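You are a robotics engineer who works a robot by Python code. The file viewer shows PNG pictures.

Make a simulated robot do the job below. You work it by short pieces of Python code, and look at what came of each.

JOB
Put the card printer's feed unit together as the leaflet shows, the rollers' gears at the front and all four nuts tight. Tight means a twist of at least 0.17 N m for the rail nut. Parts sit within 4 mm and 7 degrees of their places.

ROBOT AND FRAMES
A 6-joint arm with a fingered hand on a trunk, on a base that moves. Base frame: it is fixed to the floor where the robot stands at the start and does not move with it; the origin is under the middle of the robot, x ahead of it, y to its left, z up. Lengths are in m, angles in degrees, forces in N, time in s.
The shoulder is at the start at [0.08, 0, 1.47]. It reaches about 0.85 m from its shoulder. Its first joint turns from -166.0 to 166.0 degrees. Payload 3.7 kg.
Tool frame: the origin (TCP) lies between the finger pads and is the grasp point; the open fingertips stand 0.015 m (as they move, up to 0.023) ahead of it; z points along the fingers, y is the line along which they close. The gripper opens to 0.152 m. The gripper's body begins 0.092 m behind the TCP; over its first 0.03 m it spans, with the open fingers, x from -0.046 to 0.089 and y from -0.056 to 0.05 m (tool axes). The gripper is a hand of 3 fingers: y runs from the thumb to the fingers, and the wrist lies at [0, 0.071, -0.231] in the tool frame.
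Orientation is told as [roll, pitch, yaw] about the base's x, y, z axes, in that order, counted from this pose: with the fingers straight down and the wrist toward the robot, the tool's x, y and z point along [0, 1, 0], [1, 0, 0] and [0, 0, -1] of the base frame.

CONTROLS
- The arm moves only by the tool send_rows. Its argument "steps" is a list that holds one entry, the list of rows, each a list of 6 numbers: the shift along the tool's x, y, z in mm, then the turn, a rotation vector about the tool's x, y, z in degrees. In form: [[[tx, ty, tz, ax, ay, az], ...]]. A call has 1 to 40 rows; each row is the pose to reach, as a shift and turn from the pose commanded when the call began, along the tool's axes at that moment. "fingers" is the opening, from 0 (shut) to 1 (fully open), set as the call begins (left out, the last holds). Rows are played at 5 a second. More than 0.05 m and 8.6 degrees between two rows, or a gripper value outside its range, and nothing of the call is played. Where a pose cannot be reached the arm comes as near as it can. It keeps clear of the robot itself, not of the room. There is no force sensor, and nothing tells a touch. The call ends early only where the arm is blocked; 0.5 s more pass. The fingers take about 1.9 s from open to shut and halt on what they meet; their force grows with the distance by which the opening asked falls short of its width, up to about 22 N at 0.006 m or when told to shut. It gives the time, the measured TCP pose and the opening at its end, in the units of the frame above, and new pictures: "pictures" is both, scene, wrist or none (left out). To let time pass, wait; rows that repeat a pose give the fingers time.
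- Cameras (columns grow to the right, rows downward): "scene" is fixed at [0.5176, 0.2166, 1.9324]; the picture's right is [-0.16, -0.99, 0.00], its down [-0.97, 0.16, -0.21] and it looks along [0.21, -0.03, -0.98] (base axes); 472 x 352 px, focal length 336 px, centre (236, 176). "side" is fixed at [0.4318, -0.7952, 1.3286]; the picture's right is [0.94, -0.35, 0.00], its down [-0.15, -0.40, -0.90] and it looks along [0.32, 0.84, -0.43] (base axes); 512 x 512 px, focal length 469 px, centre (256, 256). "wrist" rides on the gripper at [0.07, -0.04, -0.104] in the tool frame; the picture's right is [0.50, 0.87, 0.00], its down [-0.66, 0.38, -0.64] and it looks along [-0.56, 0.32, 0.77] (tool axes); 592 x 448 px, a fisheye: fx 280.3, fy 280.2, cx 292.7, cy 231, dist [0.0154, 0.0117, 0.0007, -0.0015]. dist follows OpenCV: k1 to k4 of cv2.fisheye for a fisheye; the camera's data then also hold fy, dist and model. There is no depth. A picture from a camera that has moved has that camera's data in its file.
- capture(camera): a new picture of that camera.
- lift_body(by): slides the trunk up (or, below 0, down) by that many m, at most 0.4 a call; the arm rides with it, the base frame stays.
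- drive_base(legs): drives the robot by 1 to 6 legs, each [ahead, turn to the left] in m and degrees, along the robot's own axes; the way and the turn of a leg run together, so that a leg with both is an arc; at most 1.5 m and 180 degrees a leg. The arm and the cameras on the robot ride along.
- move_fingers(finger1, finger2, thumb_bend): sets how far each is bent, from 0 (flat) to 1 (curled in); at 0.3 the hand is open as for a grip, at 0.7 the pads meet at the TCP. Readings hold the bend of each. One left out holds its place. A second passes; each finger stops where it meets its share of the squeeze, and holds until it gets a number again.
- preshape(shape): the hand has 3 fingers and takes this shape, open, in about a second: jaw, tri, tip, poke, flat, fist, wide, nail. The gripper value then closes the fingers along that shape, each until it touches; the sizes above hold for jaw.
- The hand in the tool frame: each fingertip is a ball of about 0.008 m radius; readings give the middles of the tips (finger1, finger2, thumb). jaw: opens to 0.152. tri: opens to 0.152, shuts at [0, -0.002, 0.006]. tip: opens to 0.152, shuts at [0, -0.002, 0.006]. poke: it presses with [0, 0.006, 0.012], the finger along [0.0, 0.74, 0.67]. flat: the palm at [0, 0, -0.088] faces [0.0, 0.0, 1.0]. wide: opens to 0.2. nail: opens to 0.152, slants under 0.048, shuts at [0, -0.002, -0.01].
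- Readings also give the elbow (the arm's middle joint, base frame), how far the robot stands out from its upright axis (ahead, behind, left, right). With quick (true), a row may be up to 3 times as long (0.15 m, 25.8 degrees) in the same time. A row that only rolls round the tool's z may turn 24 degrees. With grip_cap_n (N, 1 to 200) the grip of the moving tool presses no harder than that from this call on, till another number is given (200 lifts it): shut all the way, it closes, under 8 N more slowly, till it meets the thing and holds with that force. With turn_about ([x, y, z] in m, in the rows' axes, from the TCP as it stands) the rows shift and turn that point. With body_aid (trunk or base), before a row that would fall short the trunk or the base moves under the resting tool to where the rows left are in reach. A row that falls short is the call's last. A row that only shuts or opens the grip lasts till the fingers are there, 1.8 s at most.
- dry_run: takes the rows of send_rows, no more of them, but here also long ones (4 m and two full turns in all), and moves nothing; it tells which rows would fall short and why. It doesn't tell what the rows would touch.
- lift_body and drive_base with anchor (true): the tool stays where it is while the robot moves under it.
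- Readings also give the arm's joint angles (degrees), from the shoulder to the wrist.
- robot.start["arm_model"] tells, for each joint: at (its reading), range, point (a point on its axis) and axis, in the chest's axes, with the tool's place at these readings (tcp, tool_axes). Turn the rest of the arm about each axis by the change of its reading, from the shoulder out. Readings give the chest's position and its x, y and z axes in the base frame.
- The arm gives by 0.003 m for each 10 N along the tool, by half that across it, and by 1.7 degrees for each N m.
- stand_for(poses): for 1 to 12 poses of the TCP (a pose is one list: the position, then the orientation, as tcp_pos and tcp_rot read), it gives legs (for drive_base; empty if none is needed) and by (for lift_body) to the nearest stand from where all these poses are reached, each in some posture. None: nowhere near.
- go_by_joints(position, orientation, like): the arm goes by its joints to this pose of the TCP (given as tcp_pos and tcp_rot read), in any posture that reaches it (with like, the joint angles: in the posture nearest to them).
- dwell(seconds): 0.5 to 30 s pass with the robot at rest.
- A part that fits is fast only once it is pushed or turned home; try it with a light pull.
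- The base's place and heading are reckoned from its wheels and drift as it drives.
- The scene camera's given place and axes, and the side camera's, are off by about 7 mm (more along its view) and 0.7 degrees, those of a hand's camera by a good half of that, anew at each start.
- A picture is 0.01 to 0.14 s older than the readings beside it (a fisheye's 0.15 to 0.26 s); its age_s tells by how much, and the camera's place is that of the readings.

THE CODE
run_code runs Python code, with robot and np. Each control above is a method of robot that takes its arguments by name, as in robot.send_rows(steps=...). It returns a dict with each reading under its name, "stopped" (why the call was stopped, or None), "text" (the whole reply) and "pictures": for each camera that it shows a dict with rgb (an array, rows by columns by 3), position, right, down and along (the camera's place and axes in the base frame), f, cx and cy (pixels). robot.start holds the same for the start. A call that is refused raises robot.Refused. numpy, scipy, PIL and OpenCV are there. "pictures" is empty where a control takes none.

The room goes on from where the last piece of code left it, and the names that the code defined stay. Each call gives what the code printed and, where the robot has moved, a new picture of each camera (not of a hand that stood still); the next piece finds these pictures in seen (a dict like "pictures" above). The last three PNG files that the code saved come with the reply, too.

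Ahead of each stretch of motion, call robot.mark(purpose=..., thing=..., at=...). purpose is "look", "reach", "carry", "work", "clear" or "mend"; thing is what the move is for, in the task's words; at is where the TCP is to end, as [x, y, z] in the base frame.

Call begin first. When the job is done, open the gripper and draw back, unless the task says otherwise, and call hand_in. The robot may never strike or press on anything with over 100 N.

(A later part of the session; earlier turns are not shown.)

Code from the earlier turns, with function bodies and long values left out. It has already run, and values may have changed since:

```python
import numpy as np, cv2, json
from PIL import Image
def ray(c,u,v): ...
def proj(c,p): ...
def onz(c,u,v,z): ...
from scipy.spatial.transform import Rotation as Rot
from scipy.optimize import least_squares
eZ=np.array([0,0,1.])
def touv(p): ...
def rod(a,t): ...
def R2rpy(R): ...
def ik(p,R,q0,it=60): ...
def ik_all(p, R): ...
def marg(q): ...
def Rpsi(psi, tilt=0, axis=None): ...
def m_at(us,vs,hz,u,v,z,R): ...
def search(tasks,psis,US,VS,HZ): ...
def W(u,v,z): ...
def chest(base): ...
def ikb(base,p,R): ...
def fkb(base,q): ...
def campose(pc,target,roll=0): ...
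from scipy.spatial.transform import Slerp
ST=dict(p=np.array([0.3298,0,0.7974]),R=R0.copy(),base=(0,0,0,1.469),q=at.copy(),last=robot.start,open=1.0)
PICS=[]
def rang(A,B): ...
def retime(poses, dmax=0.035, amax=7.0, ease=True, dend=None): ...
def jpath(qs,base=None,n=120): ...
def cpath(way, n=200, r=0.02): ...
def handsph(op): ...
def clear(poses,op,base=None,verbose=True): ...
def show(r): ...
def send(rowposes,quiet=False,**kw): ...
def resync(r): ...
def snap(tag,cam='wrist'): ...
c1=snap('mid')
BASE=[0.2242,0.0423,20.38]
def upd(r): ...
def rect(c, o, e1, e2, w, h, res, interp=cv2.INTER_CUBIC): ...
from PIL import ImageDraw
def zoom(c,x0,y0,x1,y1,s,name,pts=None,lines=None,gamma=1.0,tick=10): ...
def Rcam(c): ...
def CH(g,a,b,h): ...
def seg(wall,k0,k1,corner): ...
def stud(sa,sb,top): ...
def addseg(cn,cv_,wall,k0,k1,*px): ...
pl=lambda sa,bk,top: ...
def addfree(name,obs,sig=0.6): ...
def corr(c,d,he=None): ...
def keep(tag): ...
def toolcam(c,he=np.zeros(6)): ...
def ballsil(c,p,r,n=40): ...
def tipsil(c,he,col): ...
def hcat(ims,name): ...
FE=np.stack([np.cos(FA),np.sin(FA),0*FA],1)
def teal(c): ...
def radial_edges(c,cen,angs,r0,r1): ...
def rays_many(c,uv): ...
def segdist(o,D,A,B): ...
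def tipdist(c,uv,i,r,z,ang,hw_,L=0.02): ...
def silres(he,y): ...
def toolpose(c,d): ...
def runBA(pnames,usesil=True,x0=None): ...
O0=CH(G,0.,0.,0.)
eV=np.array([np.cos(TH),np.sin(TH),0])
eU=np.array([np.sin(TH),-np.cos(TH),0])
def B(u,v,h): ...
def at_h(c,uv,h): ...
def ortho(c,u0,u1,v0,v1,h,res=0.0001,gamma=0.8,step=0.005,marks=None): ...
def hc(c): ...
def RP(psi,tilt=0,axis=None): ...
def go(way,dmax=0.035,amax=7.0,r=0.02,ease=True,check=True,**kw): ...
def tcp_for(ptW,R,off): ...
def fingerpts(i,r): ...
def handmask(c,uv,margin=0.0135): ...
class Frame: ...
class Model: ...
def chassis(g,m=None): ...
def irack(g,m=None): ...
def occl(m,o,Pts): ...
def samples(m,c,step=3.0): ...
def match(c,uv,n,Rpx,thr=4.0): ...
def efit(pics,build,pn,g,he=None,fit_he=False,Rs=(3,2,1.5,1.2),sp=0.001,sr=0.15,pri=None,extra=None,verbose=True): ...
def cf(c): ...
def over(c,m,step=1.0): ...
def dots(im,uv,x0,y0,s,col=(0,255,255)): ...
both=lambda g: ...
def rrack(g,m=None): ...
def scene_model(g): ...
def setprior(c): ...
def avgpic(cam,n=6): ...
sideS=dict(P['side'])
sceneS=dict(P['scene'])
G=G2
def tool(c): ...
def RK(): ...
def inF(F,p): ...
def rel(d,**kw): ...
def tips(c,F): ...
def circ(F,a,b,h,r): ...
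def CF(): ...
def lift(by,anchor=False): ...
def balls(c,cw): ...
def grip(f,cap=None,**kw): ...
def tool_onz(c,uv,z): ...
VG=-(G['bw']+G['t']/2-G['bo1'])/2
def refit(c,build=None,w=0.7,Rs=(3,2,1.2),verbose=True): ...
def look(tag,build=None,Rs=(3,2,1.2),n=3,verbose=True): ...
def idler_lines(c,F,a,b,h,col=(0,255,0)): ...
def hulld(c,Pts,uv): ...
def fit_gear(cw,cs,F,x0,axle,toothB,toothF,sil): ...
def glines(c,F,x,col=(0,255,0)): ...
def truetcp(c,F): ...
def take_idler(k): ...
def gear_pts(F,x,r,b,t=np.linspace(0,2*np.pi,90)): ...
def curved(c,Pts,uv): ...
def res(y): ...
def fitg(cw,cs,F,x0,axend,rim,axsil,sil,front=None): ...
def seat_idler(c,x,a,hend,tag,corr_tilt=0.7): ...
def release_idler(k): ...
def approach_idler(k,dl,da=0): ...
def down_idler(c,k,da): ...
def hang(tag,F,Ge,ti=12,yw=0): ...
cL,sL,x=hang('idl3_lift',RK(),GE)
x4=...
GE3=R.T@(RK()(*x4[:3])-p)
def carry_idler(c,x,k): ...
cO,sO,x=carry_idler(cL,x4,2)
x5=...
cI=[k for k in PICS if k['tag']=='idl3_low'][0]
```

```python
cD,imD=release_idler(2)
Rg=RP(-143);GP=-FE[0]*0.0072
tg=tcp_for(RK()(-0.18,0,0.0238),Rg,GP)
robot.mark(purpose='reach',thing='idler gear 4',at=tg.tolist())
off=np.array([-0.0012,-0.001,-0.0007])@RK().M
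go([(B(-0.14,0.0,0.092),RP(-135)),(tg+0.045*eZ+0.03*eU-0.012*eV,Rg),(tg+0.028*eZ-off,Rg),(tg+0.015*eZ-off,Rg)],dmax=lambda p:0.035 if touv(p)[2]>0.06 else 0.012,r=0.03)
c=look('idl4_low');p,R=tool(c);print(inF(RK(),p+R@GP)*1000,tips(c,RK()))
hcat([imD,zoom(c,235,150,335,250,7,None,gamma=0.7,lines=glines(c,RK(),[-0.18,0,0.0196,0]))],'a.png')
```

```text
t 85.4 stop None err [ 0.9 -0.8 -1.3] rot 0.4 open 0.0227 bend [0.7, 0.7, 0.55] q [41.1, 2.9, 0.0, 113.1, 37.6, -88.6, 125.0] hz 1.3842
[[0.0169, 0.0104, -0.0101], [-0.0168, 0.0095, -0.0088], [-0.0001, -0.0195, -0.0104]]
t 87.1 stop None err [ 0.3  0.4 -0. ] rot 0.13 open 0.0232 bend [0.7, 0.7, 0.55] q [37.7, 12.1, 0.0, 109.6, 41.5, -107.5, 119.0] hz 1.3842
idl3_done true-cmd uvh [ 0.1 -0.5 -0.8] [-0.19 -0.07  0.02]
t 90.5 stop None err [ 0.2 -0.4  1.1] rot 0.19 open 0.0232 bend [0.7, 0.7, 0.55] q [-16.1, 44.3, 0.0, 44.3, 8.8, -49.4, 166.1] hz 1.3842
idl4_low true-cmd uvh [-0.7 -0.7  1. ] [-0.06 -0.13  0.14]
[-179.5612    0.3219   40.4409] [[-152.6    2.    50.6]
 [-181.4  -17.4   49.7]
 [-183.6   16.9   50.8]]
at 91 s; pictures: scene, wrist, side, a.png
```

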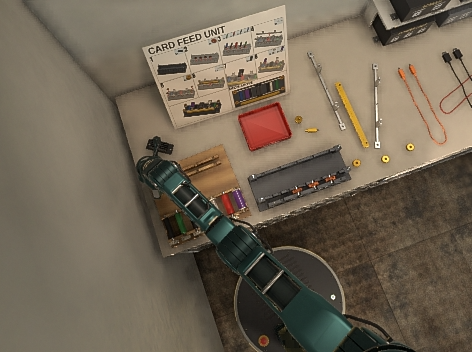

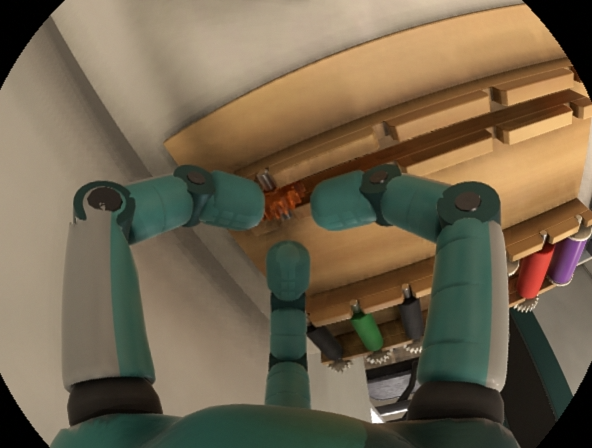

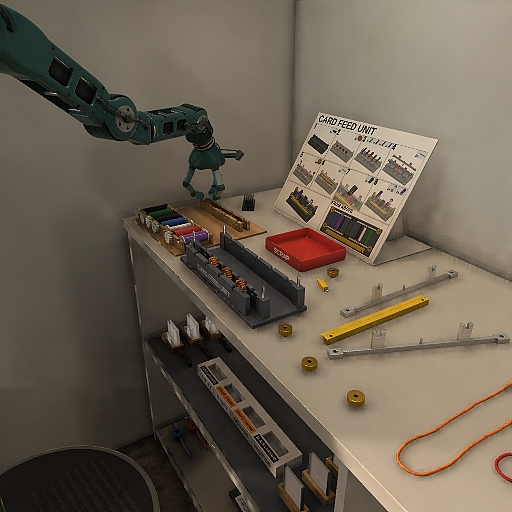

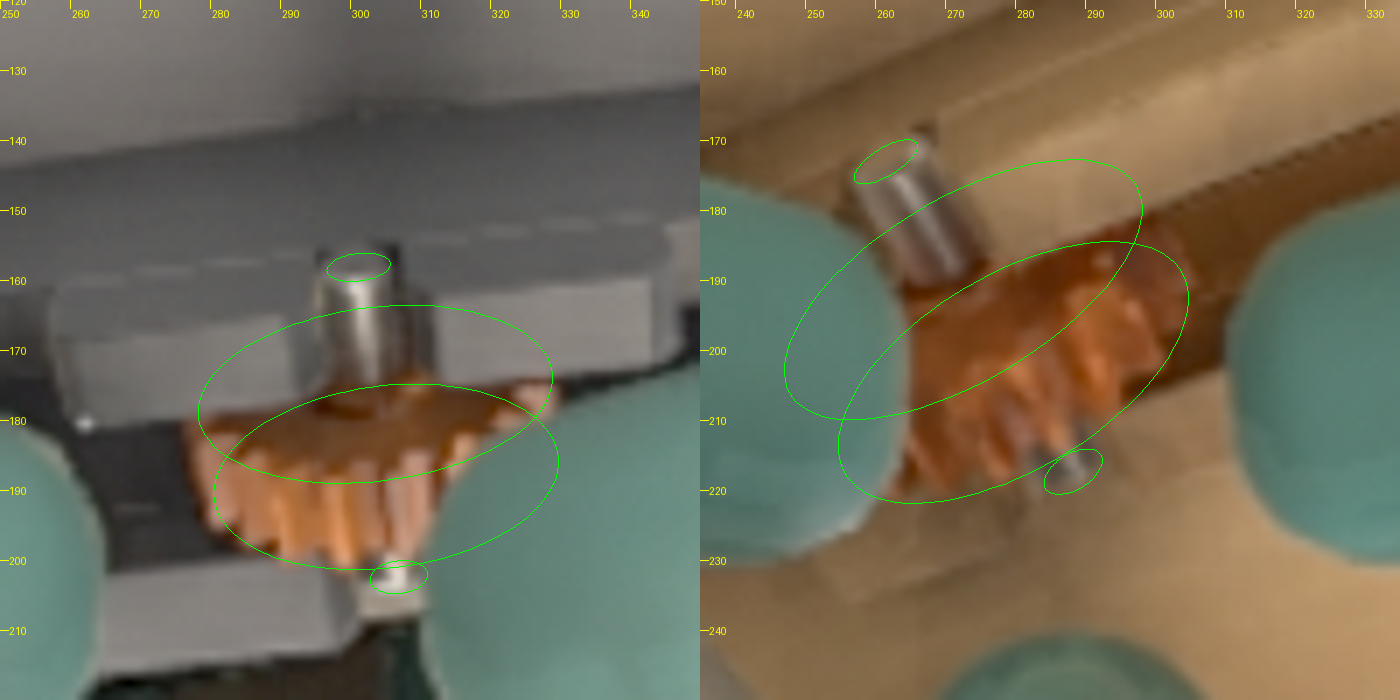

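```python
d=np.array([-0.181,0,0.0238])-inF(RK(),p+R@GP)
go([(ST['p']+np.array([d[0],d[1],-0.004])@RK().M,ST['R']),(ST['p']+d@RK().M,ST['R'])],dmax=0.005,r=0.002)
c=look('idl4_touch');print(tips(c,RK()))
grip(0,5)
robot.mark(purpose='carry',thing='idler gear 4',at=CF()(-0.084,-0.044,0.047).tolist())
p0=ST['p'].copy()
r=send([(p0+h*eZ,ST['R']) for h in (0.0005,0.0015,0.004,0.009,0.016,0.024,0.031,0.035)]);print(r['fingertips'])
cL,sL,x=hang('idl4_lift',RK(),GE3,8,4)
```

```text
t 91.8 stop None err [0.4 0.2 3.7] rot 0.32 open 0.0235 bend [0.7, 0.7, 0.55] q [-16.1, 45.7, 0.0, 38.2, 9.7, -44.5, 165.0] hz 1.3838
idl4_touch true-cmd uvh [ 0.2 -0.2  1.8] [0.12 0.01 0.19]
[[-153.1    2.2   34.8]
 [-181.6  -15.8   35.5]
 [-184.1   17.    35.1]]
t 92.5 stop None err [1.5 2.3 2.6] rot 0.34 open 0.0107 bend [0.73, 0.72, 0.6] q [-16.2, 45.7, 0.0, 38.3, 9.7, -44.5, 165.2] hz 1.3843
[[0.0106, 0.0069, -0.0097], [-0.0115, 0.0068, -0.0097], [0.0001, -0.0132, -0.0091]]
t 94.6 stop None err [ 1.5 -2.1 -0.9] rot 0.16 open 0.0087 bend [0.75, 0.73, 0.6] q [-16.1, 43.8, 0.0, 49.1, 8.3, -53.6, 166.9] hz 1.3842
[[0.0088, 0.0052, -0.0107], [-0.0115, 0.0068, -0.0097], [0.0002, -0.012, -0.0096]]
idl4_lift true-cmd uvh [ 0.6  0.7 -1.7] [0.13 0.03 0.15]
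[-176.4152    1.0243   48.8871]
at 95 s; pictures: scene, wrist, side, a.png
```

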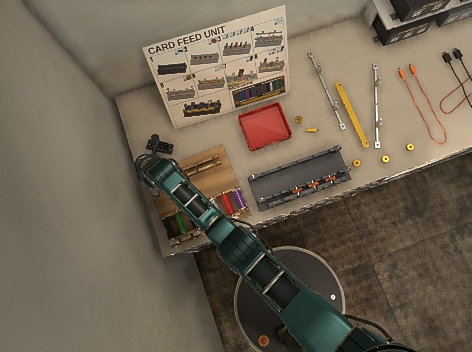

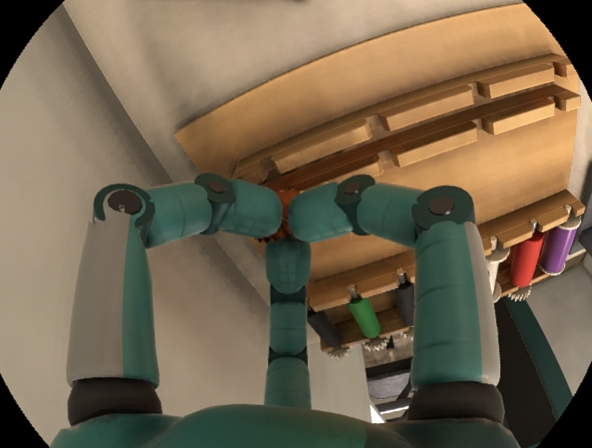

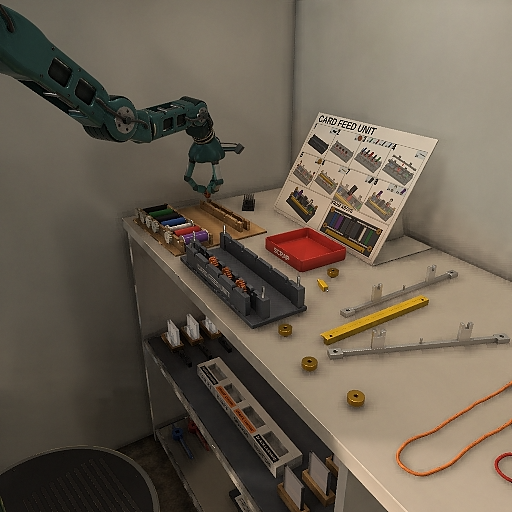

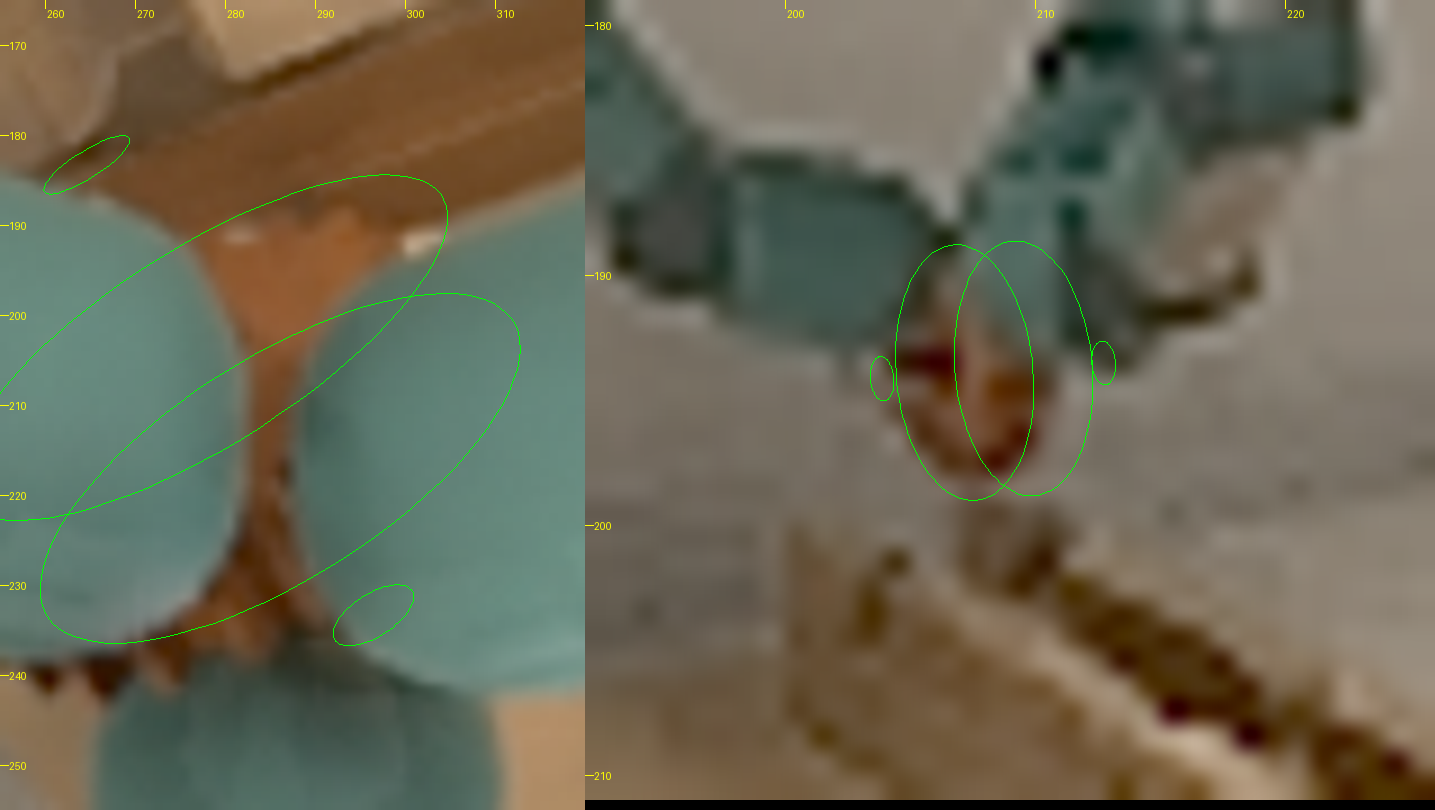

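```python
def fitg2(cw,cs,F,x0,back=(),frontrim=(),axsil=(),sil=(),front=None,axend=None):
    def res(y):
        x=y*[1e-3,1e-3,1e-3,1,1];r=[(y[3:]-np.array(x0[3:]))/10]
        if axend is not None: r.append((proj(cf(cw),gear_pts(F,x,0,0.015)[0])[0]-axend)/1.0)
        if len(back): r.append(hulld(cf(cw),gear_pts(F,x,0.0148,0.004),back)/0.7)
        if len(frontrim): r.append(hulld(cf(cw),gear_pts(F,x,0.0148,-0.004),frontrim)/0.7)
        if len(axsil): r.append(hulld(cf(cw),np.vstack([gear_pts(F,x,0.003,0.015),gear_pts(F,x,0.003,0.0065)]),axsil)/0.7)
        if len(sil): r.append(hulld(cf(cs),np.vstack([gear_pts(F,x,0.0142,s*0.004) for s in(-1,1)]),sil)/0.4)
        if front is not None: r.append((proj(cf(cs),gear_pts(F,x,0,-0.015)[0])[0]-front)/0.7)
        return np.concatenate(r)
    o=least_squares(lambda y:res(y-1000),np.array(x0)*[1e3,1e3,1e3,1,1]+1000,diff_step=1e-4);print(o.x-1000,o.fun.round(1));return (o.x-1000)*[1e-3,1e-3,1e-3,1,1]
x6=fitg2(cL,sL,RK(),[-0.18,-0.001,0.05,5,3],back=[(281,190.5),(287,188),(293,187.5),(298,190)],frontrim=[(260,241.7),(266.5,242.5),(273.5,241.7),(282,238.5)],axsil=[(265,186.5)],sil=[(210.7,194.5),(210,197),(208.3,198.4),(206,197.7),(204.6,195.7)],front=(202.7,194))
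hcat([zoom(cL,245,175,320,255,9,None,gamma=0.6,lines=glines(cL,RK(),x6)),zoom(sL,192,180,226,208,25,None,gamma=0.6,lines=glines(sL,RK(),x6))],'b.png')
if abs(x6[3])<18 and abs(x6[4])<15:
    cO,sO,x=carry_idler(cL,x6,3)
```

```text
[-179.5244   -0.015    49.6971    3.3863    3.2518] [-0.2  0.   1.  -0.4 -0.8  0.   0.7  0.5 -0.1 -0.3  0.6  1.6  1.7 -0.3  0.9  0.7  0.4  0.1]
t 99.4 stop None err [-0.5 -0.1 -0.5] rot 0.37 open 0.0082 bend [0.75, 0.73, 0.6] q [30.6, 2.4, 0.0, 119.3, 31.3, -90.6, 137.5] hz 1.3842
[[0.0088, 0.0052, -0.0107], [-0.0115, 0.0068, -0.0097], [0.0002, -0.012, -0.0096]]
idl4_over true-cmd uvh [-1.9 -0.7  0.4] [-0.3   0.3  -0.02]
[-84.9432 -48.6157  67.2589]
at 99 s; pictures: scene, wrist, side, b.png, a.png
```

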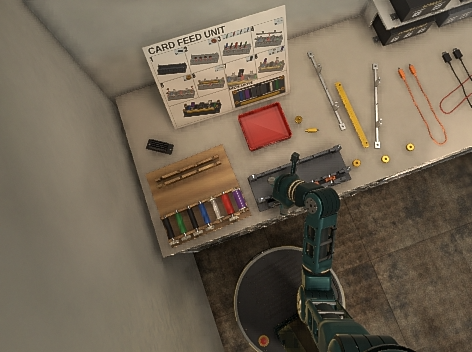

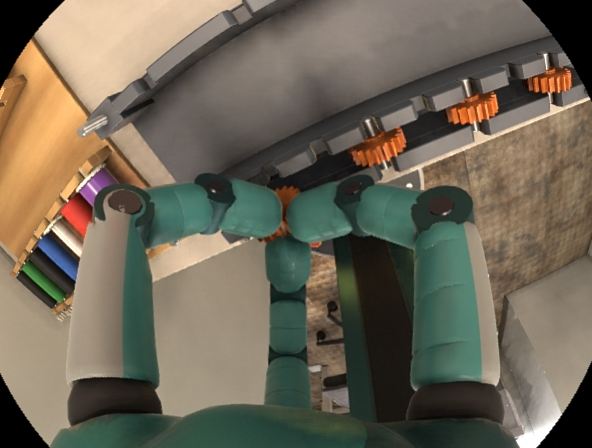

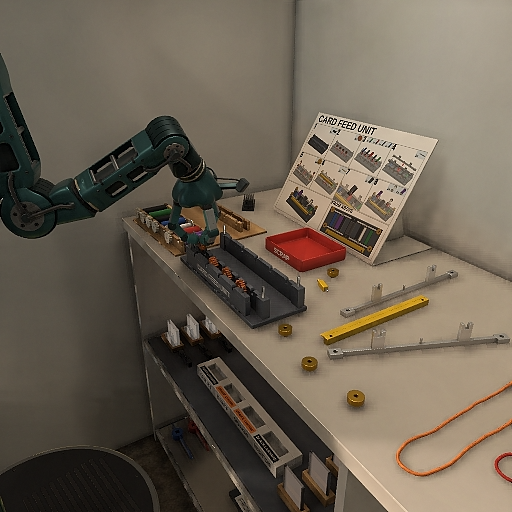

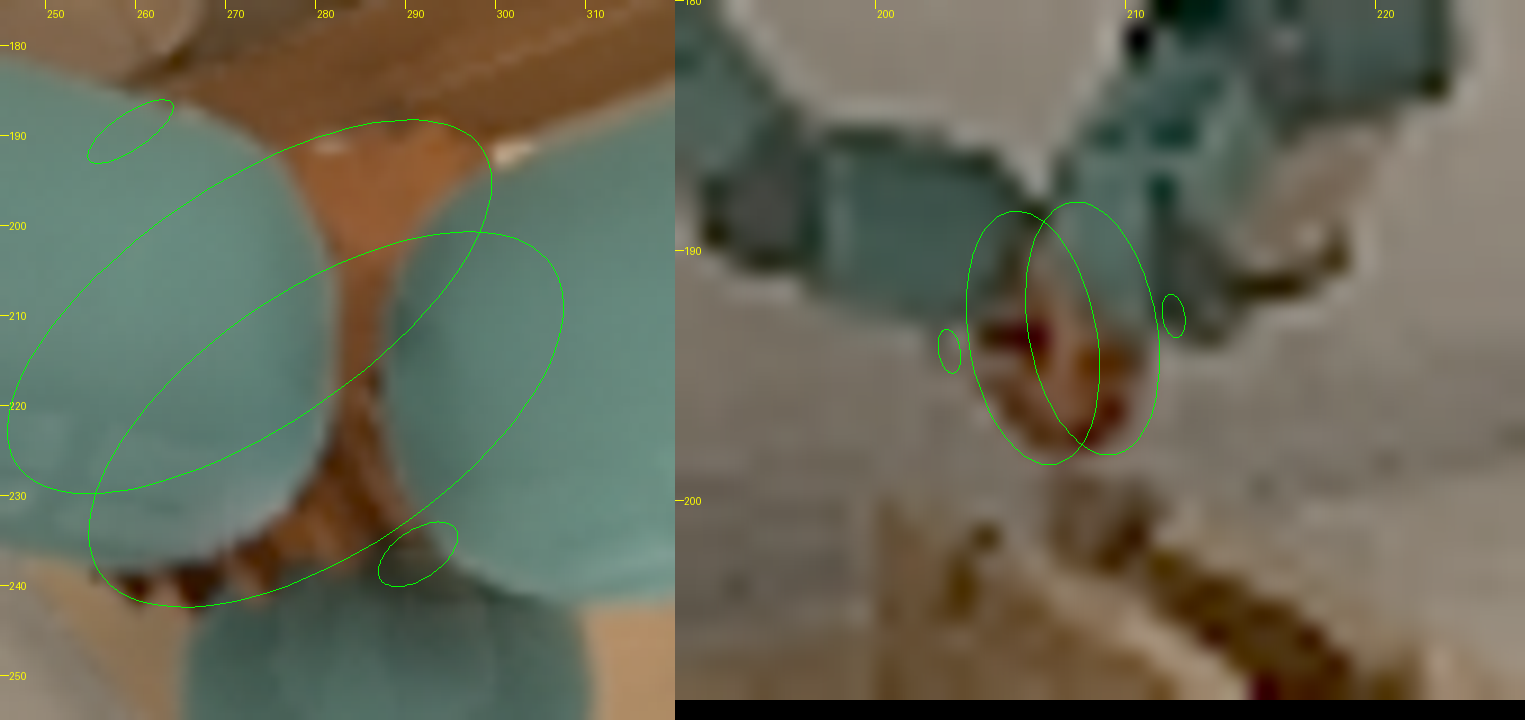

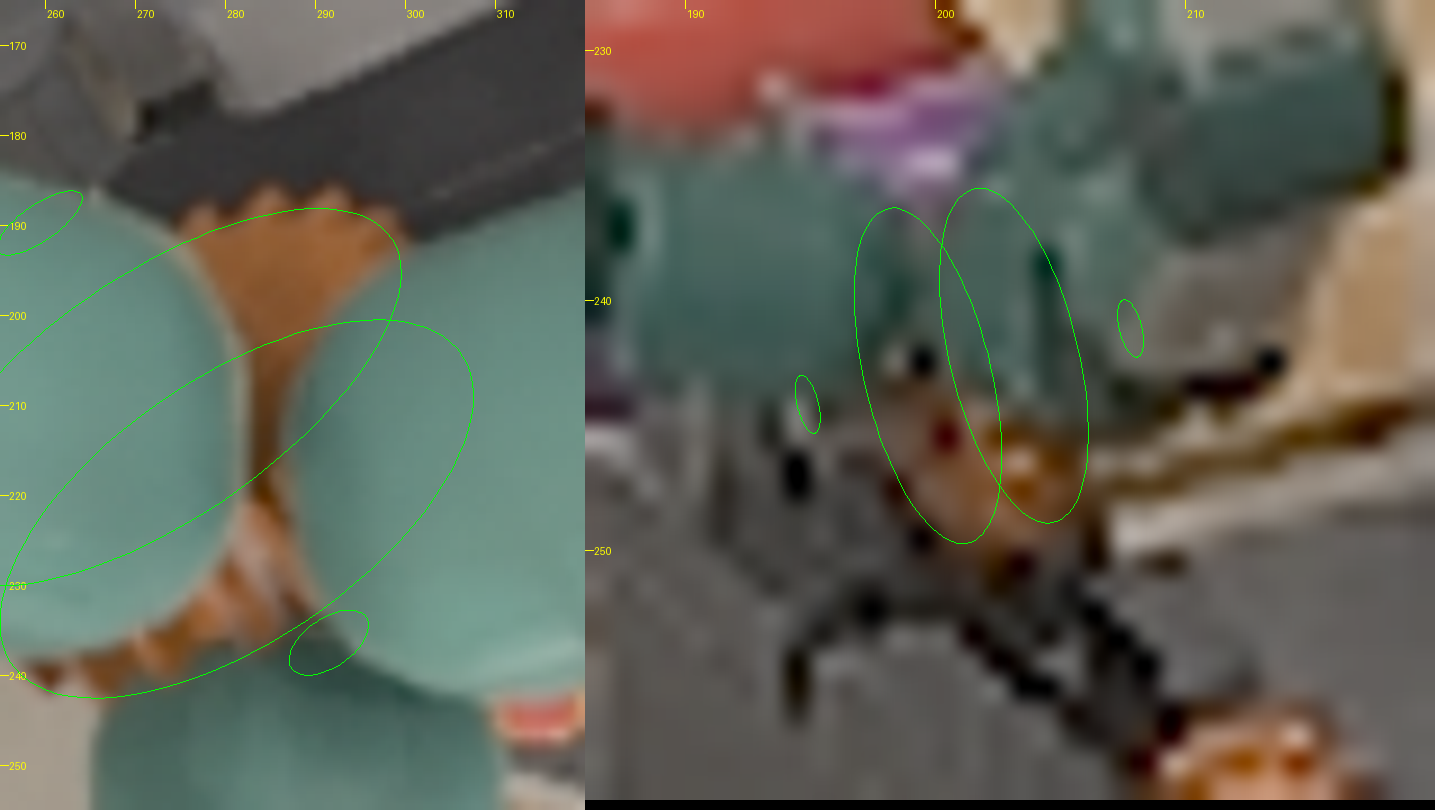

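```python
x7=fitg2(cO,sO,CF(),x,back=[(277.5,187.7),(285,185.5),(292,185.5),(298,188),(281.5,221)],frontrim=[(260,241.7),(266.5,242.3),(273.5,240),(281,237)],axsil=[(265,186)],sil=[(206.5,246.5),(205.8,249),(203.8,250.7),(201.3,250.8),(199,248.7),(197.8,246)],front=(195,244.7))
if abs(x7[3])<12 and abs(x7[4])<8:
    c=seat_idler(cO,x7,-0.084,0.0430,'idl4',0.8)
```

```text
[-85.269  -48.8747  65.0381  -3.9176   0.6622] [-0.4  0.1 -0.1 -0.2 -0.  -0.7 -1.1 -2.2 -1.1  1.   1.4 -0.2 -1.1 -0.5 -2.1 -0.7 -0.4 -0.  -0.2  1.3]
t 100.9 stop None err [ 1.6 -1.2 -0.4] rot 0.32 open 0.0082 bend [0.75, 0.73, 0.6] q [29.9, 3.6, 0.0, 116.1, 29.6, -90.9, 138.6] hz 1.3842
idl4_a true-cmd uvh [-1.1 -0.8 -0.4] [-0.07  0.17 -0.19]
[-83.1902 -49.0666  53.6757]
t 102.4 stop None err [ 0.  -1.3 -0.5] rot 0.23 open 0.0082 bend [0.75, 0.73, 0.6] q [29.9, 3.0, 0.0, 114.3, 29.6, -88.7, 137.4] hz 1.3842
idl4_b true-cmd uvh [-0.5 -0.2 -0. ] [-0.07  0.16 -0.18]
[-83.3649 -48.4503  43.3361] [[-65.6 -46.7  62.7]
 [-82.3 -58.4  61.7]
 [-81.7 -36.2  61.7]]
at 102 s; pictures: scene, wrist, side, a.png
```

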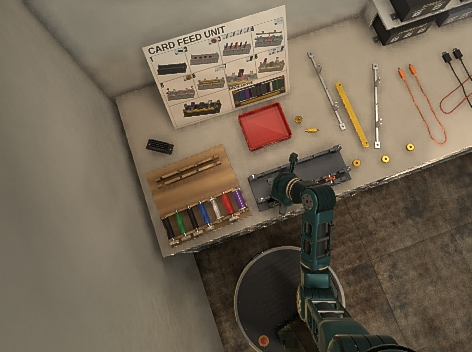

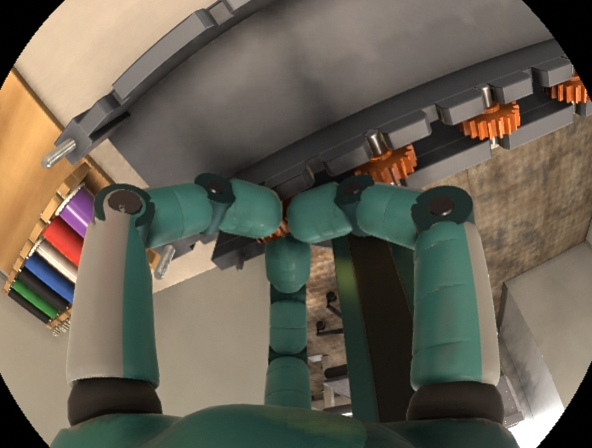

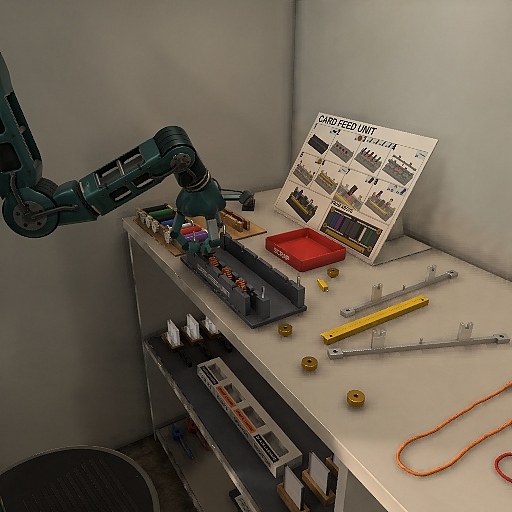

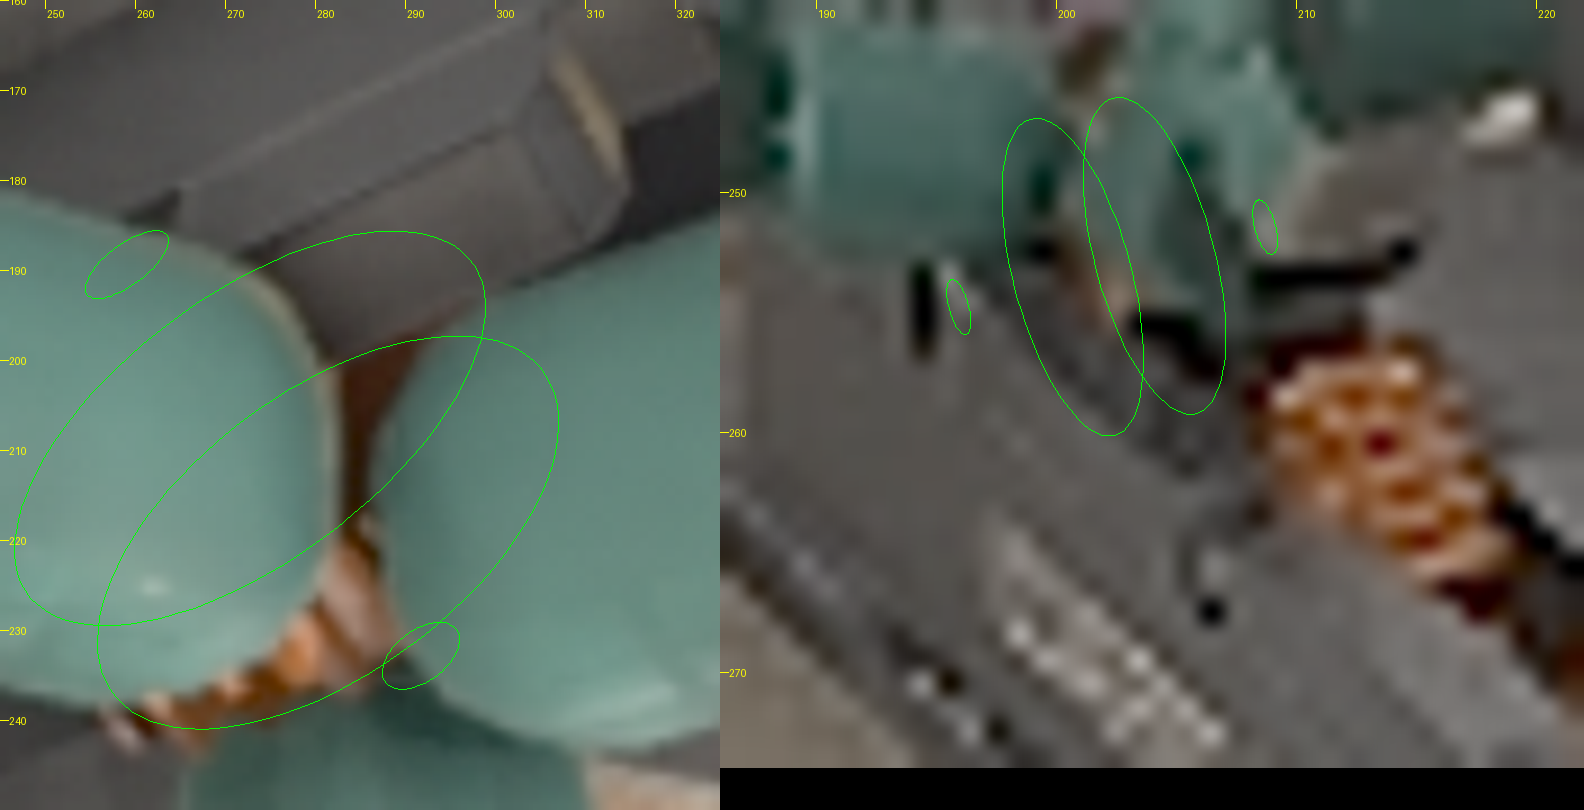

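```python
robot.mark(purpose='clear',thing='idler gear 4',at=CF()(-0.09,-0.035,0.095).tolist())
grip(0.16)
go([(ST['p']+0.012*eZ,ST['R']),(CF()(-0.09,-0.035,0.095),RP(-128))],dmax=0.018,r=0.006)
cD=look('idl4_done')
L=sum([glines(cD,CF(),[a,VG,0.0407,0]) for a in (-0.084,-0.028,0.028,0.084)],[])
zoom(cD,230,70,560,220,4.5,'a.png',gamma=0.6,lines=L)
def RA(j): return G['qa']-0.04*j
cI=[k for k in PICS if k['tag']=='idl2_lift'][0]
def ortho2(c,F,a0,a1,b0,b1,h,res=0.0002,gamma=0.8,step=0.01):
    im=rect(c,F(a0,b1,h),F.M[0],-F.M[1],a1-a0,b1-b0,res);im=Image.fromarray((255*(im/255.)**gamma).astype(np.uint8));d=ImageDraw.Draw(im)
    for u in np.arange(np.ceil(a0/step)*step,a1,step): x=(u-a0)/res;d.line([(x,0),(x,8)],fill=(255,255,0));d.text((x+2,8),'%.0f'%(u*1000),fill=(255,255,0))
    for v in np.arange(np.ceil(b0/step)*step,b1,step): y=(b1-v)/res;d.line([(0,y),(8,y)],fill=(255,255,0));d.text((9,y-5),'%.0f'%(v*1000),fill=(255,255,0))
    return im
def QF(): 
    F=RK();F.o=F(0,G['qb'],0);return F
ortho2(cf(cI),QF(),-0.235,0.05,-0.07,0.05,0.0216).save('b.png')
RO=np.array([0,-0.0098,0.0108])
for hz in (1.475,1.44,1.41):
    b=(*BASE,hz);print('hz',hz)
    for j,ps,ti in [(6,-90,10),(5,-90,6),(5,-150,18),(4,-90,6),(3,-90,6),(1,-90,0)]:
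        R=RP(ps+2.4,ti,RK().M[1]);q=ikb(b,tcp_for(QF()(RA(j),0,0.0216),R,RO),R);print('  pick',j,ps,None if q is None else q.round(0))
    for a,ps,ti in [(-0.112,-90,0),(-0.056,-90,0),(0,-90,0),(0.056,-90,0),(0.112,-90,-25),(0.112,-150,0)]:
        R=RP(ps,ti);q=ikb(b,tcp_for(CF()(a,0,0.0407),R,RO),R);q2=ikb(b,tcp_for(CF()(a,0,0.075),R,RO),R);print('  place',a,ps,None if q is None else q.round(0),q2[5].round(0))
```

```text
t 103.5 stop None err [ 0.2 -1.5 -0.4] rot 0.4 open 0.0229 bend [0.7, 0.7, 0.55] q [29.9, 3.0, 0.0, 114.3, 29.6, -88.7, 137.4] hz 1.3842
[[0.0168, 0.0102, -0.0106], [-0.0181, 0.0103, -0.0099], [-0.0004, -0.0213, -0.0102]]
t 105.1 stop None err [ 1.7 -0.5  0.1] rot 0.16 open 0.0234 bend [0.7, 0.7, 0.55] q [28.8, 10.8, 0.0, 114.4, 39.0, -105.5, 127.2] hz 1.3842
idl4_done true-cmd uvh [-0.8  0.6 -0.5] [-0.11 -0.03 -0.04]
hz 1.475
  pick 6 -90 [-16.  24.   0.  57.  50. -65.  98.]
  pick 5 -90 [-13.  21.   0.  63.  45. -71. 100.]
  pick 5 -150 [-16.   9.   0.  78.  25. -40. 168.]
  pick 4 -90 [ -8.  18.   0.  67.  46. -75.  98.]
  pick 3 -90 [ -2.  17.   0.  70.  46. -80.  94.]
  pick 1 -90 [  6.  15.   0.  74.  40. -88.  91.]
  place -0.112 -90 [  26.   19.    0.   72.   39. -101.   79.] -107.0
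  place -0.056 -90 [  33.   23.    0.   66.   38. -104.   72.] -110.0
  place 0 -90 [  40.   28.    0.   57.   35. -105.   64.] -111.0
  place 0.056 -90 [  46.   36.    0.   43.   33. -102.   55.] -111.0
  place 0.112 -90 [ 40.  28.   0.  60.  13. -96.  61.] -103.0
  place 0.112 -150 [ 53.  25.   0.  63.  39. -77. 103.] -83.0
hz 1.44
  pick 6 -90 [-16.  22.   0.  67.  48. -71. 105.]
  pick 5 -90 [-13.  20.   0.  72.  44. -77. 107.]
  pick 5 -150 [-16.   8.   0.  87.  22. -47. 172.]
  pick 4 -90 [ -8.  17.   0.  76.  44. -81. 104.]
  pick 3 -90 [ -2.  16.   0.  78.  45. -86. 100.]
  pick 1 -90 [  6.  15.   0.  82.  40. -94.  96.]
  place -0.112 -90 [  26.   19.    0.   80.   40. -107.   84.] -112.0
  place -0.056 -90 [  33.   22.    0.   75.   39. -110.   77.] -115.0
  place 0 -90 [  40.   27.    0.   67.   37. -111.   69.] -117.0
  place 0.056 -90 [  46.   34.    0.   55.   34. -111.   61.] -117.0
  place 0.112 -90 [  40.   27.    0.   69.   13. -103.   63.] -111.0
  place 0.112 -150 [ 53.  24.   0.  72.  38. -83. 108.] -89.0
hz 1.41
  pick 6 -90 [-16.  21.   0.  75.  46. -76. 111.]
  pick 5 -90 [-13.  20.   0.  79.  43. -81. 111.]
  pick 5 -150 [-16.   8.   0.  93.  20. -53. 175.]
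  pick 4 -90 [ -8.  17.   0.  83.  44. -86. 108.]
  pick 3 -90 [ -2.  16.   0.  85.  45. -90. 105.]
  pick 1 -90 [  6.  15.   0.  88.  41. -99. 100.]
  place -0.112 -90 [  26.   19.    0.   86.   42. -112.   88.] -117.0
  place -0.056 -90 [  33.   22.    0.   81.   41. -115.   81.] -120.0
  place 0 -90 [  40.   27.    0.   73.   39. -117.   74.] -122.0
  place 0.056 -90 [  46.   33.    0.   63.   36. -116.   65.] -122.0
  place 0.112 -90 [  40.   27.    0.   75.   14. -110.   64.] -116.0
  place 0.112 -150 [ 53.  24.   0.  78.  38. -88. 112.] -94.0
at 105 s; pictures: scene, wrist, side, a.png, b.png
```

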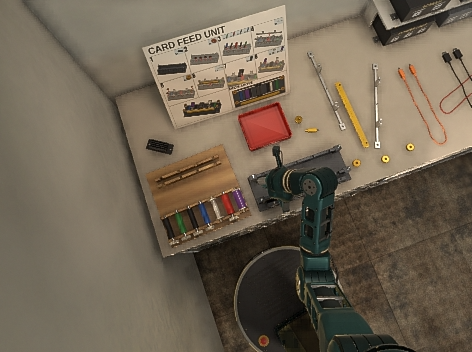

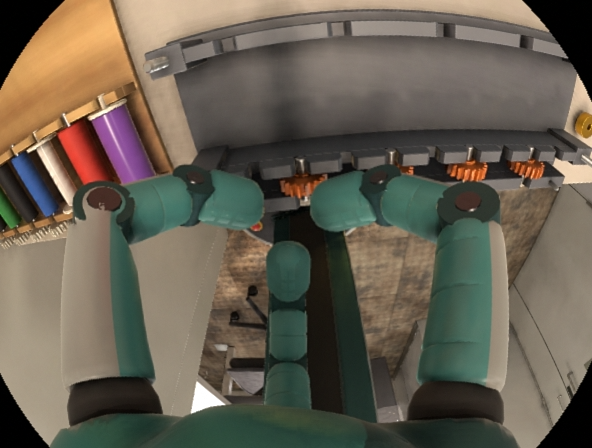

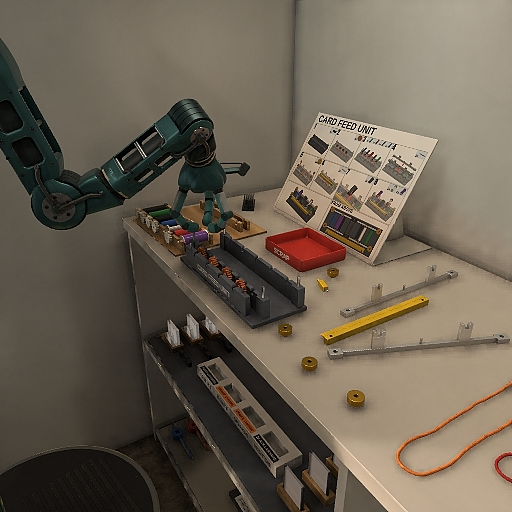

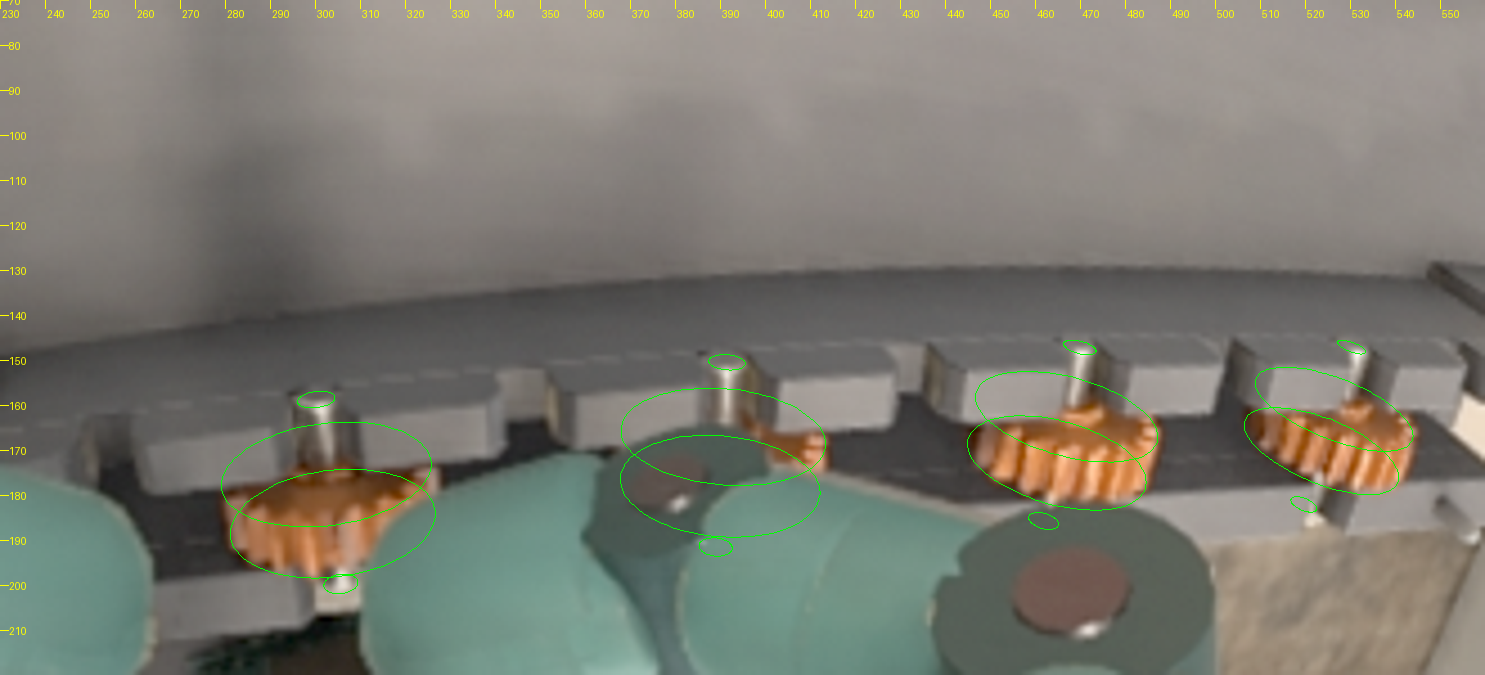

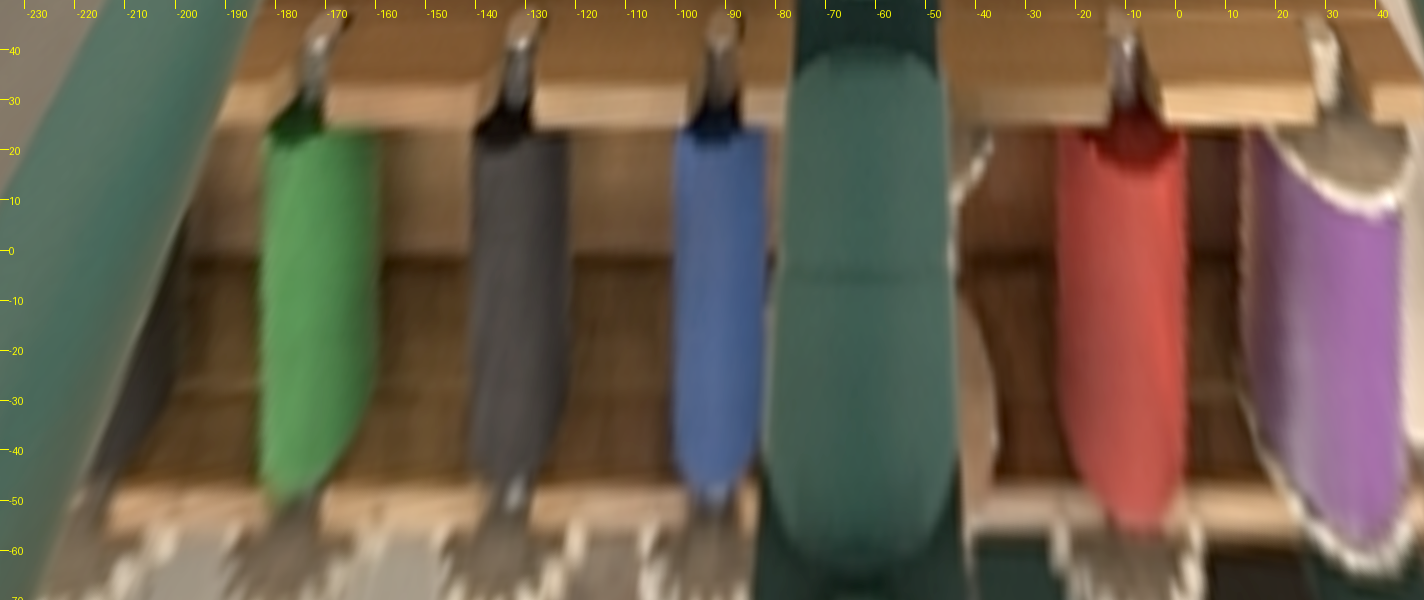

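```python
RAD={0:0.013,1:0.012,2:0.0065,3:0.009,4:0.009,5:0.010,6:0.009}
def fingerballs(rs):
    out=[]
    for i,r in enumerate(rs):
        Q=fingerpts(i,r)
        for k,(ra,rb) in enumerate([(0.011,0.011),(0.011,0.010),(0.0095,0.0085)]):
            for t in np.linspace(0,1,8): out.append((*(Q[k]+(Q[k+1]-Q[k])*t),ra+(rb-ra)*t,i))
    return np.array(out)
def boxd(m,Pts):
    D=np.full(len(Pts),9.)
    for F,lo,hi in m.Bx:
        q=(Pts-F.o)@F.M.T;D=np.minimum(D,np.linalg.norm(np.maximum(np.maximum(lo-q,q-hi),0),axis=1))
    return D
def studs(g,m):
    F=CF()
    for sa in (-1,1):
        for sb in (-1,1): m.box(F,sa*g['sx']-0.003,sa*g['sx']+0.003,sb*g['bw']-0.003,sb*g['bw']+0.003,g['hw'],0.068,top=False)
    return m
def fclear(p,R,rs,m,cyl=()):
    S=fingerballs(rs);Pts=p+S[:,:3]@R.T;d=boxd(m,Pts)-S[:,3];out={'box':[round(1000*d[S[:,4]==i].min(),1) for i in range(3)]}
    for nm,F,a,h,r in cyl:
        q=(Pts-F.o)@F.M.T;dd=np.hypot(np.maximum(np.hypot(q[:,0]-a,q[:,2]-h)-r,0),np.maximum(np.abs(q[:,1])-0.032,0))-S[:,3]
        out[nm]=[round(1000*dd[S[:,4]==i].min(),1) for i in range(3)]
    return {k:[float(x) for x in v] for k,v in out.items()}
print([fingerpts(0,r)[-1,2].round(4) for r in (0.01,0.017,0.021,0.03,0.05,0.084)])
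mr=rrack(G);mr.Bx=mr.Bx[:-1];mc=studs(G,chassis(G))
def rollgeo(rad,rp,cl,y):
    rt=2*(rad+0.0083+cl)-rp/2;zp=fingerpts(0,rp)[-1,2];zt=fingerpts(0,rt)[-1,2]
    return (rp,rp,rt),np.array([0,(rp/2-rt)/2,(zp+zt)/2+y])
for j,ti,y in [(3,6,0.003),(4,6,0.003),(5,6,0.003),(6,10,0.003),(1,0,0.006),(1,-4,0.006)]:
    rs,ro=rollgeo(RAD[j],0.019,0.0015,y);R=RP(-90+G['rth'],ti,RK().M[1]);p=tcp_for(QF()(RA(j),0,0.0216),R,ro)
    print(j,ti,np.round(rs,4),ro,fclear(p,R,rs,mr,[(k,QF(),RA(k),0.0216,RAD[k]) for k in (j-1,j,j+1) if 0<=k<=6]))
for a,rad,ti in [(-0.112,0.009,0),(0.112,0.01,-15),(0.112,0.01,-22),(0.112,0.01,-30),(0.056,0.009,-6)]:
    rs,ro=rollgeo(rad,0.019,0.0015,0.003);R=RP(-90,ti);p=tcp_for(CF()(a,0,0.0407),R,ro)
    print(a,ti,fclear(p,R,rs,mc,[('l',CF(),a-0.056,0.0407,0.01)]))
```

```text
[np.float64(0.0016), np.float64(0.0049), np.float64(0.0066), np.float64(0.0098), np.float64(0.0136), np.float64(0.009)]
3 6 [0.019  0.019  0.0281] [ 0.     -0.0093  0.0105] {'box': [-0.7, -0.7, 25.6], 2: [2.3, 2.3, 43.7], 3: [1.9, 1.9, 1.3], 4: [41.8, 41.8, 1.5]}
4 6 [0.019  0.019  0.0281] [ 0.     -0.0093  0.0105] {'box': [-0.7, -0.7, 25.6], 3: [-0.2, -0.2, 41.2], 4: [1.9, 1.9, 1.3], 5: [40.8, 40.8, 0.5]}
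5 6 [0.019  0.019  0.0301] [ 0.     -0.0103  0.0108] {'box': [-0.5, -0.5, 25.6], 4: [-0.7, -0.7, 42.2], 5: [1.9, 1.9, 1.3], 6: [42.8, 42.8, 0.9]}
6 10 [0.019  0.019  0.0281] [ 0.     -0.0093  0.0105] {'box': [-2.4, -2.4, 25.9], 5: [-3.4, -3.4, 40.0], 6: [1.9, 1.9, 1.3]}
1 0 [0.019  0.019  0.0341] [ 0.     -0.0123  0.0143] {'box': [4.8, 4.8, 25.6], 0: [-1.7, -1.7, 40.4], 1: [2.9, 2.9, 1.6], 2: [47.4, 47.4, 1.5]}
1 -4 [0.019  0.019  0.0341] [ 0.     -0.0123  0.0143] {'box': [6.1, 6.1, 25.5], 0: [-0.1, -0.1, 40.5], 1: [2.9, 2.9, 1.6], 2: [47.0, 47.0, -0.2]}
-0.112 0 {'box': [1.6, 1.9, 21.5], 'l': [56.4, 56.5, 9.2]}
0.112 -15 {'box': [-1.3, -1.4, 19.9], 'l': [56.0, 56.0, 1.3]}
0.112 -22 {'box': [2.1, 2.0, 17.5], 'l': [54.9, 55.0, -2.8]}
0.112 -30 {'box': [5.9, 5.7, 15.0], 'l': [53.5, 53.6, -8.3]}
0.056 -6 {'box': [3.4, 3.5, 23.4], 'l': [56.0, 56.0, 6.1]}
at 105 s; pictures: none, as the robot has not moved
```

```python
A_=[];b__=[]
for c_,uvs in [(cf(c1),[(60,2),(80,38),(100,72)]),(cf(sideS),[(296.5,10),(294,140)]),(cf(sceneS),[(22,2),(70,52),(108,93)])]:
    for uv in uvs:
        o_,d_=ray(c_,*uv);n_=np.array([-d_[1],d_[0]]);n_/=np.linalg.norm(n_);A_.append(n_);b__.append(n_@o_[:2])
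xy=np.linalg.lstsq(np.array(A_),np.array(b__),rcond=None)[0];print('room corner',touv([*xy,O0[2]]),(np.array(A_)@xy-b__).round(4))
def bend(r): return float(0.3+(0.084-r)/0.19)
def fingers(rs):
    r=robot.move_fingers(finger1=bend(rs[0]),finger2=bend(rs[1]),thumb_bend=bend(rs[2]));upd(r);print('bend',r['bend'],r['fingertips']);return r
rs,ro=rollgeo(0.009,0.019,0.0018,0.004);Rg=RP(-90+G['rth'],5,RK().M[1]);tg=tcp_for(QF()(RA(3),0,0.0216),Rg,ro)
robot.mark(purpose='reach',thing='blue roller',at=tg.tolist())
lift(0.09)
fingers(rs)
go([(tg+0.085*eZ+0.04*eU,Rg),(tg+0.05*eZ,Rg),(tg+0.026*eZ,Rg)],dmax=lambda p:0.035 if touv(p)[2]>0.09 else 0.015,r=0.03,grip_cap_n=12)
c=look('blue_low');p,R=tool(c);print(ST['last']['fingertips'],inF(QF(),p+R@ro)*1000,tips(c,QF()))
def roller_lines(c,F,a,b,h,rad,col=(0,255,0)):
    L=[(proj(cf(c),circ(F,a,b+bb,h,r)),col) for bb,r in ((-0.032,rad),(0.032,rad),(0.042,0.003),(-0.045,0.0145),(-0.053,0.0145))]
    cam=inF(F,cf(c)['position']);d=np.array([cam[0]-a,cam[2]-h]);Ln=np.linalg.norm(d);t0=np.arctan2(d[1],d[0])
    for s in (-1,1):
        t=t0+s*np.arccos(rad/Ln);L.append((proj(cf(c),np.array([F(a+rad*np.cos(t),b+y,h+rad*np.sin(t)) for y in np.linspace(-0.032,0.032,12)])),col))
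    return L
zoom(c,150,100,430,320,4.5,'a.png',gamma=0.7,lines=sum([roller_lines(c,QF(),RA(j),0,0.0216,RAD[j]) for j in (2,3,4)],[]))
```

```text
room corner [-0.5164  0.4883  0.    ] [-0.0046 -0.0034 -0.0021  0.0003  0.006  -0.0046  0.0019  0.007 ]
t 106.8 stop None err [ 0.2 -0.5 -0.5] rot 0.31 open 0.0234 bend [0.7, 0.7, 0.55] q [28.9, 10.9, 0.0, 114.6, 39.0, -105.7, 127.5] hz 1.4736
bend [0.72, 0.71, 0.59] [[0.0135, 0.0071, -0.0084], [-0.013, 0.0075, -0.0063], [0.0, -0.0176, -0.005]]
t 110.6 stop None err [ 1.1 -0.2 -0. ] rot 0.13 open 0.028 bend [0.64, 0.64, 0.59] q [-2.5, 16.3, 0.0, 77.0, 44.4, -84.8, 99.9] hz 1.4736
blue_low true-cmd uvh [-1.7  1.1  0.4] [-0.1   0.04  0.01]
[[0.0168, 0.0095, 0.0055], [-0.0173, 0.0112, 0.0064], [0.0004, -0.0283, 0.0058]] [-92.4114   1.1003  48.0297] [[ -72.9   17.9   52.4]
 [ -71.2  -16.2   51.4]
 [-110.5    1.5   55.4]]
at 111 s; pictures: scene, wrist, side, a.png
```

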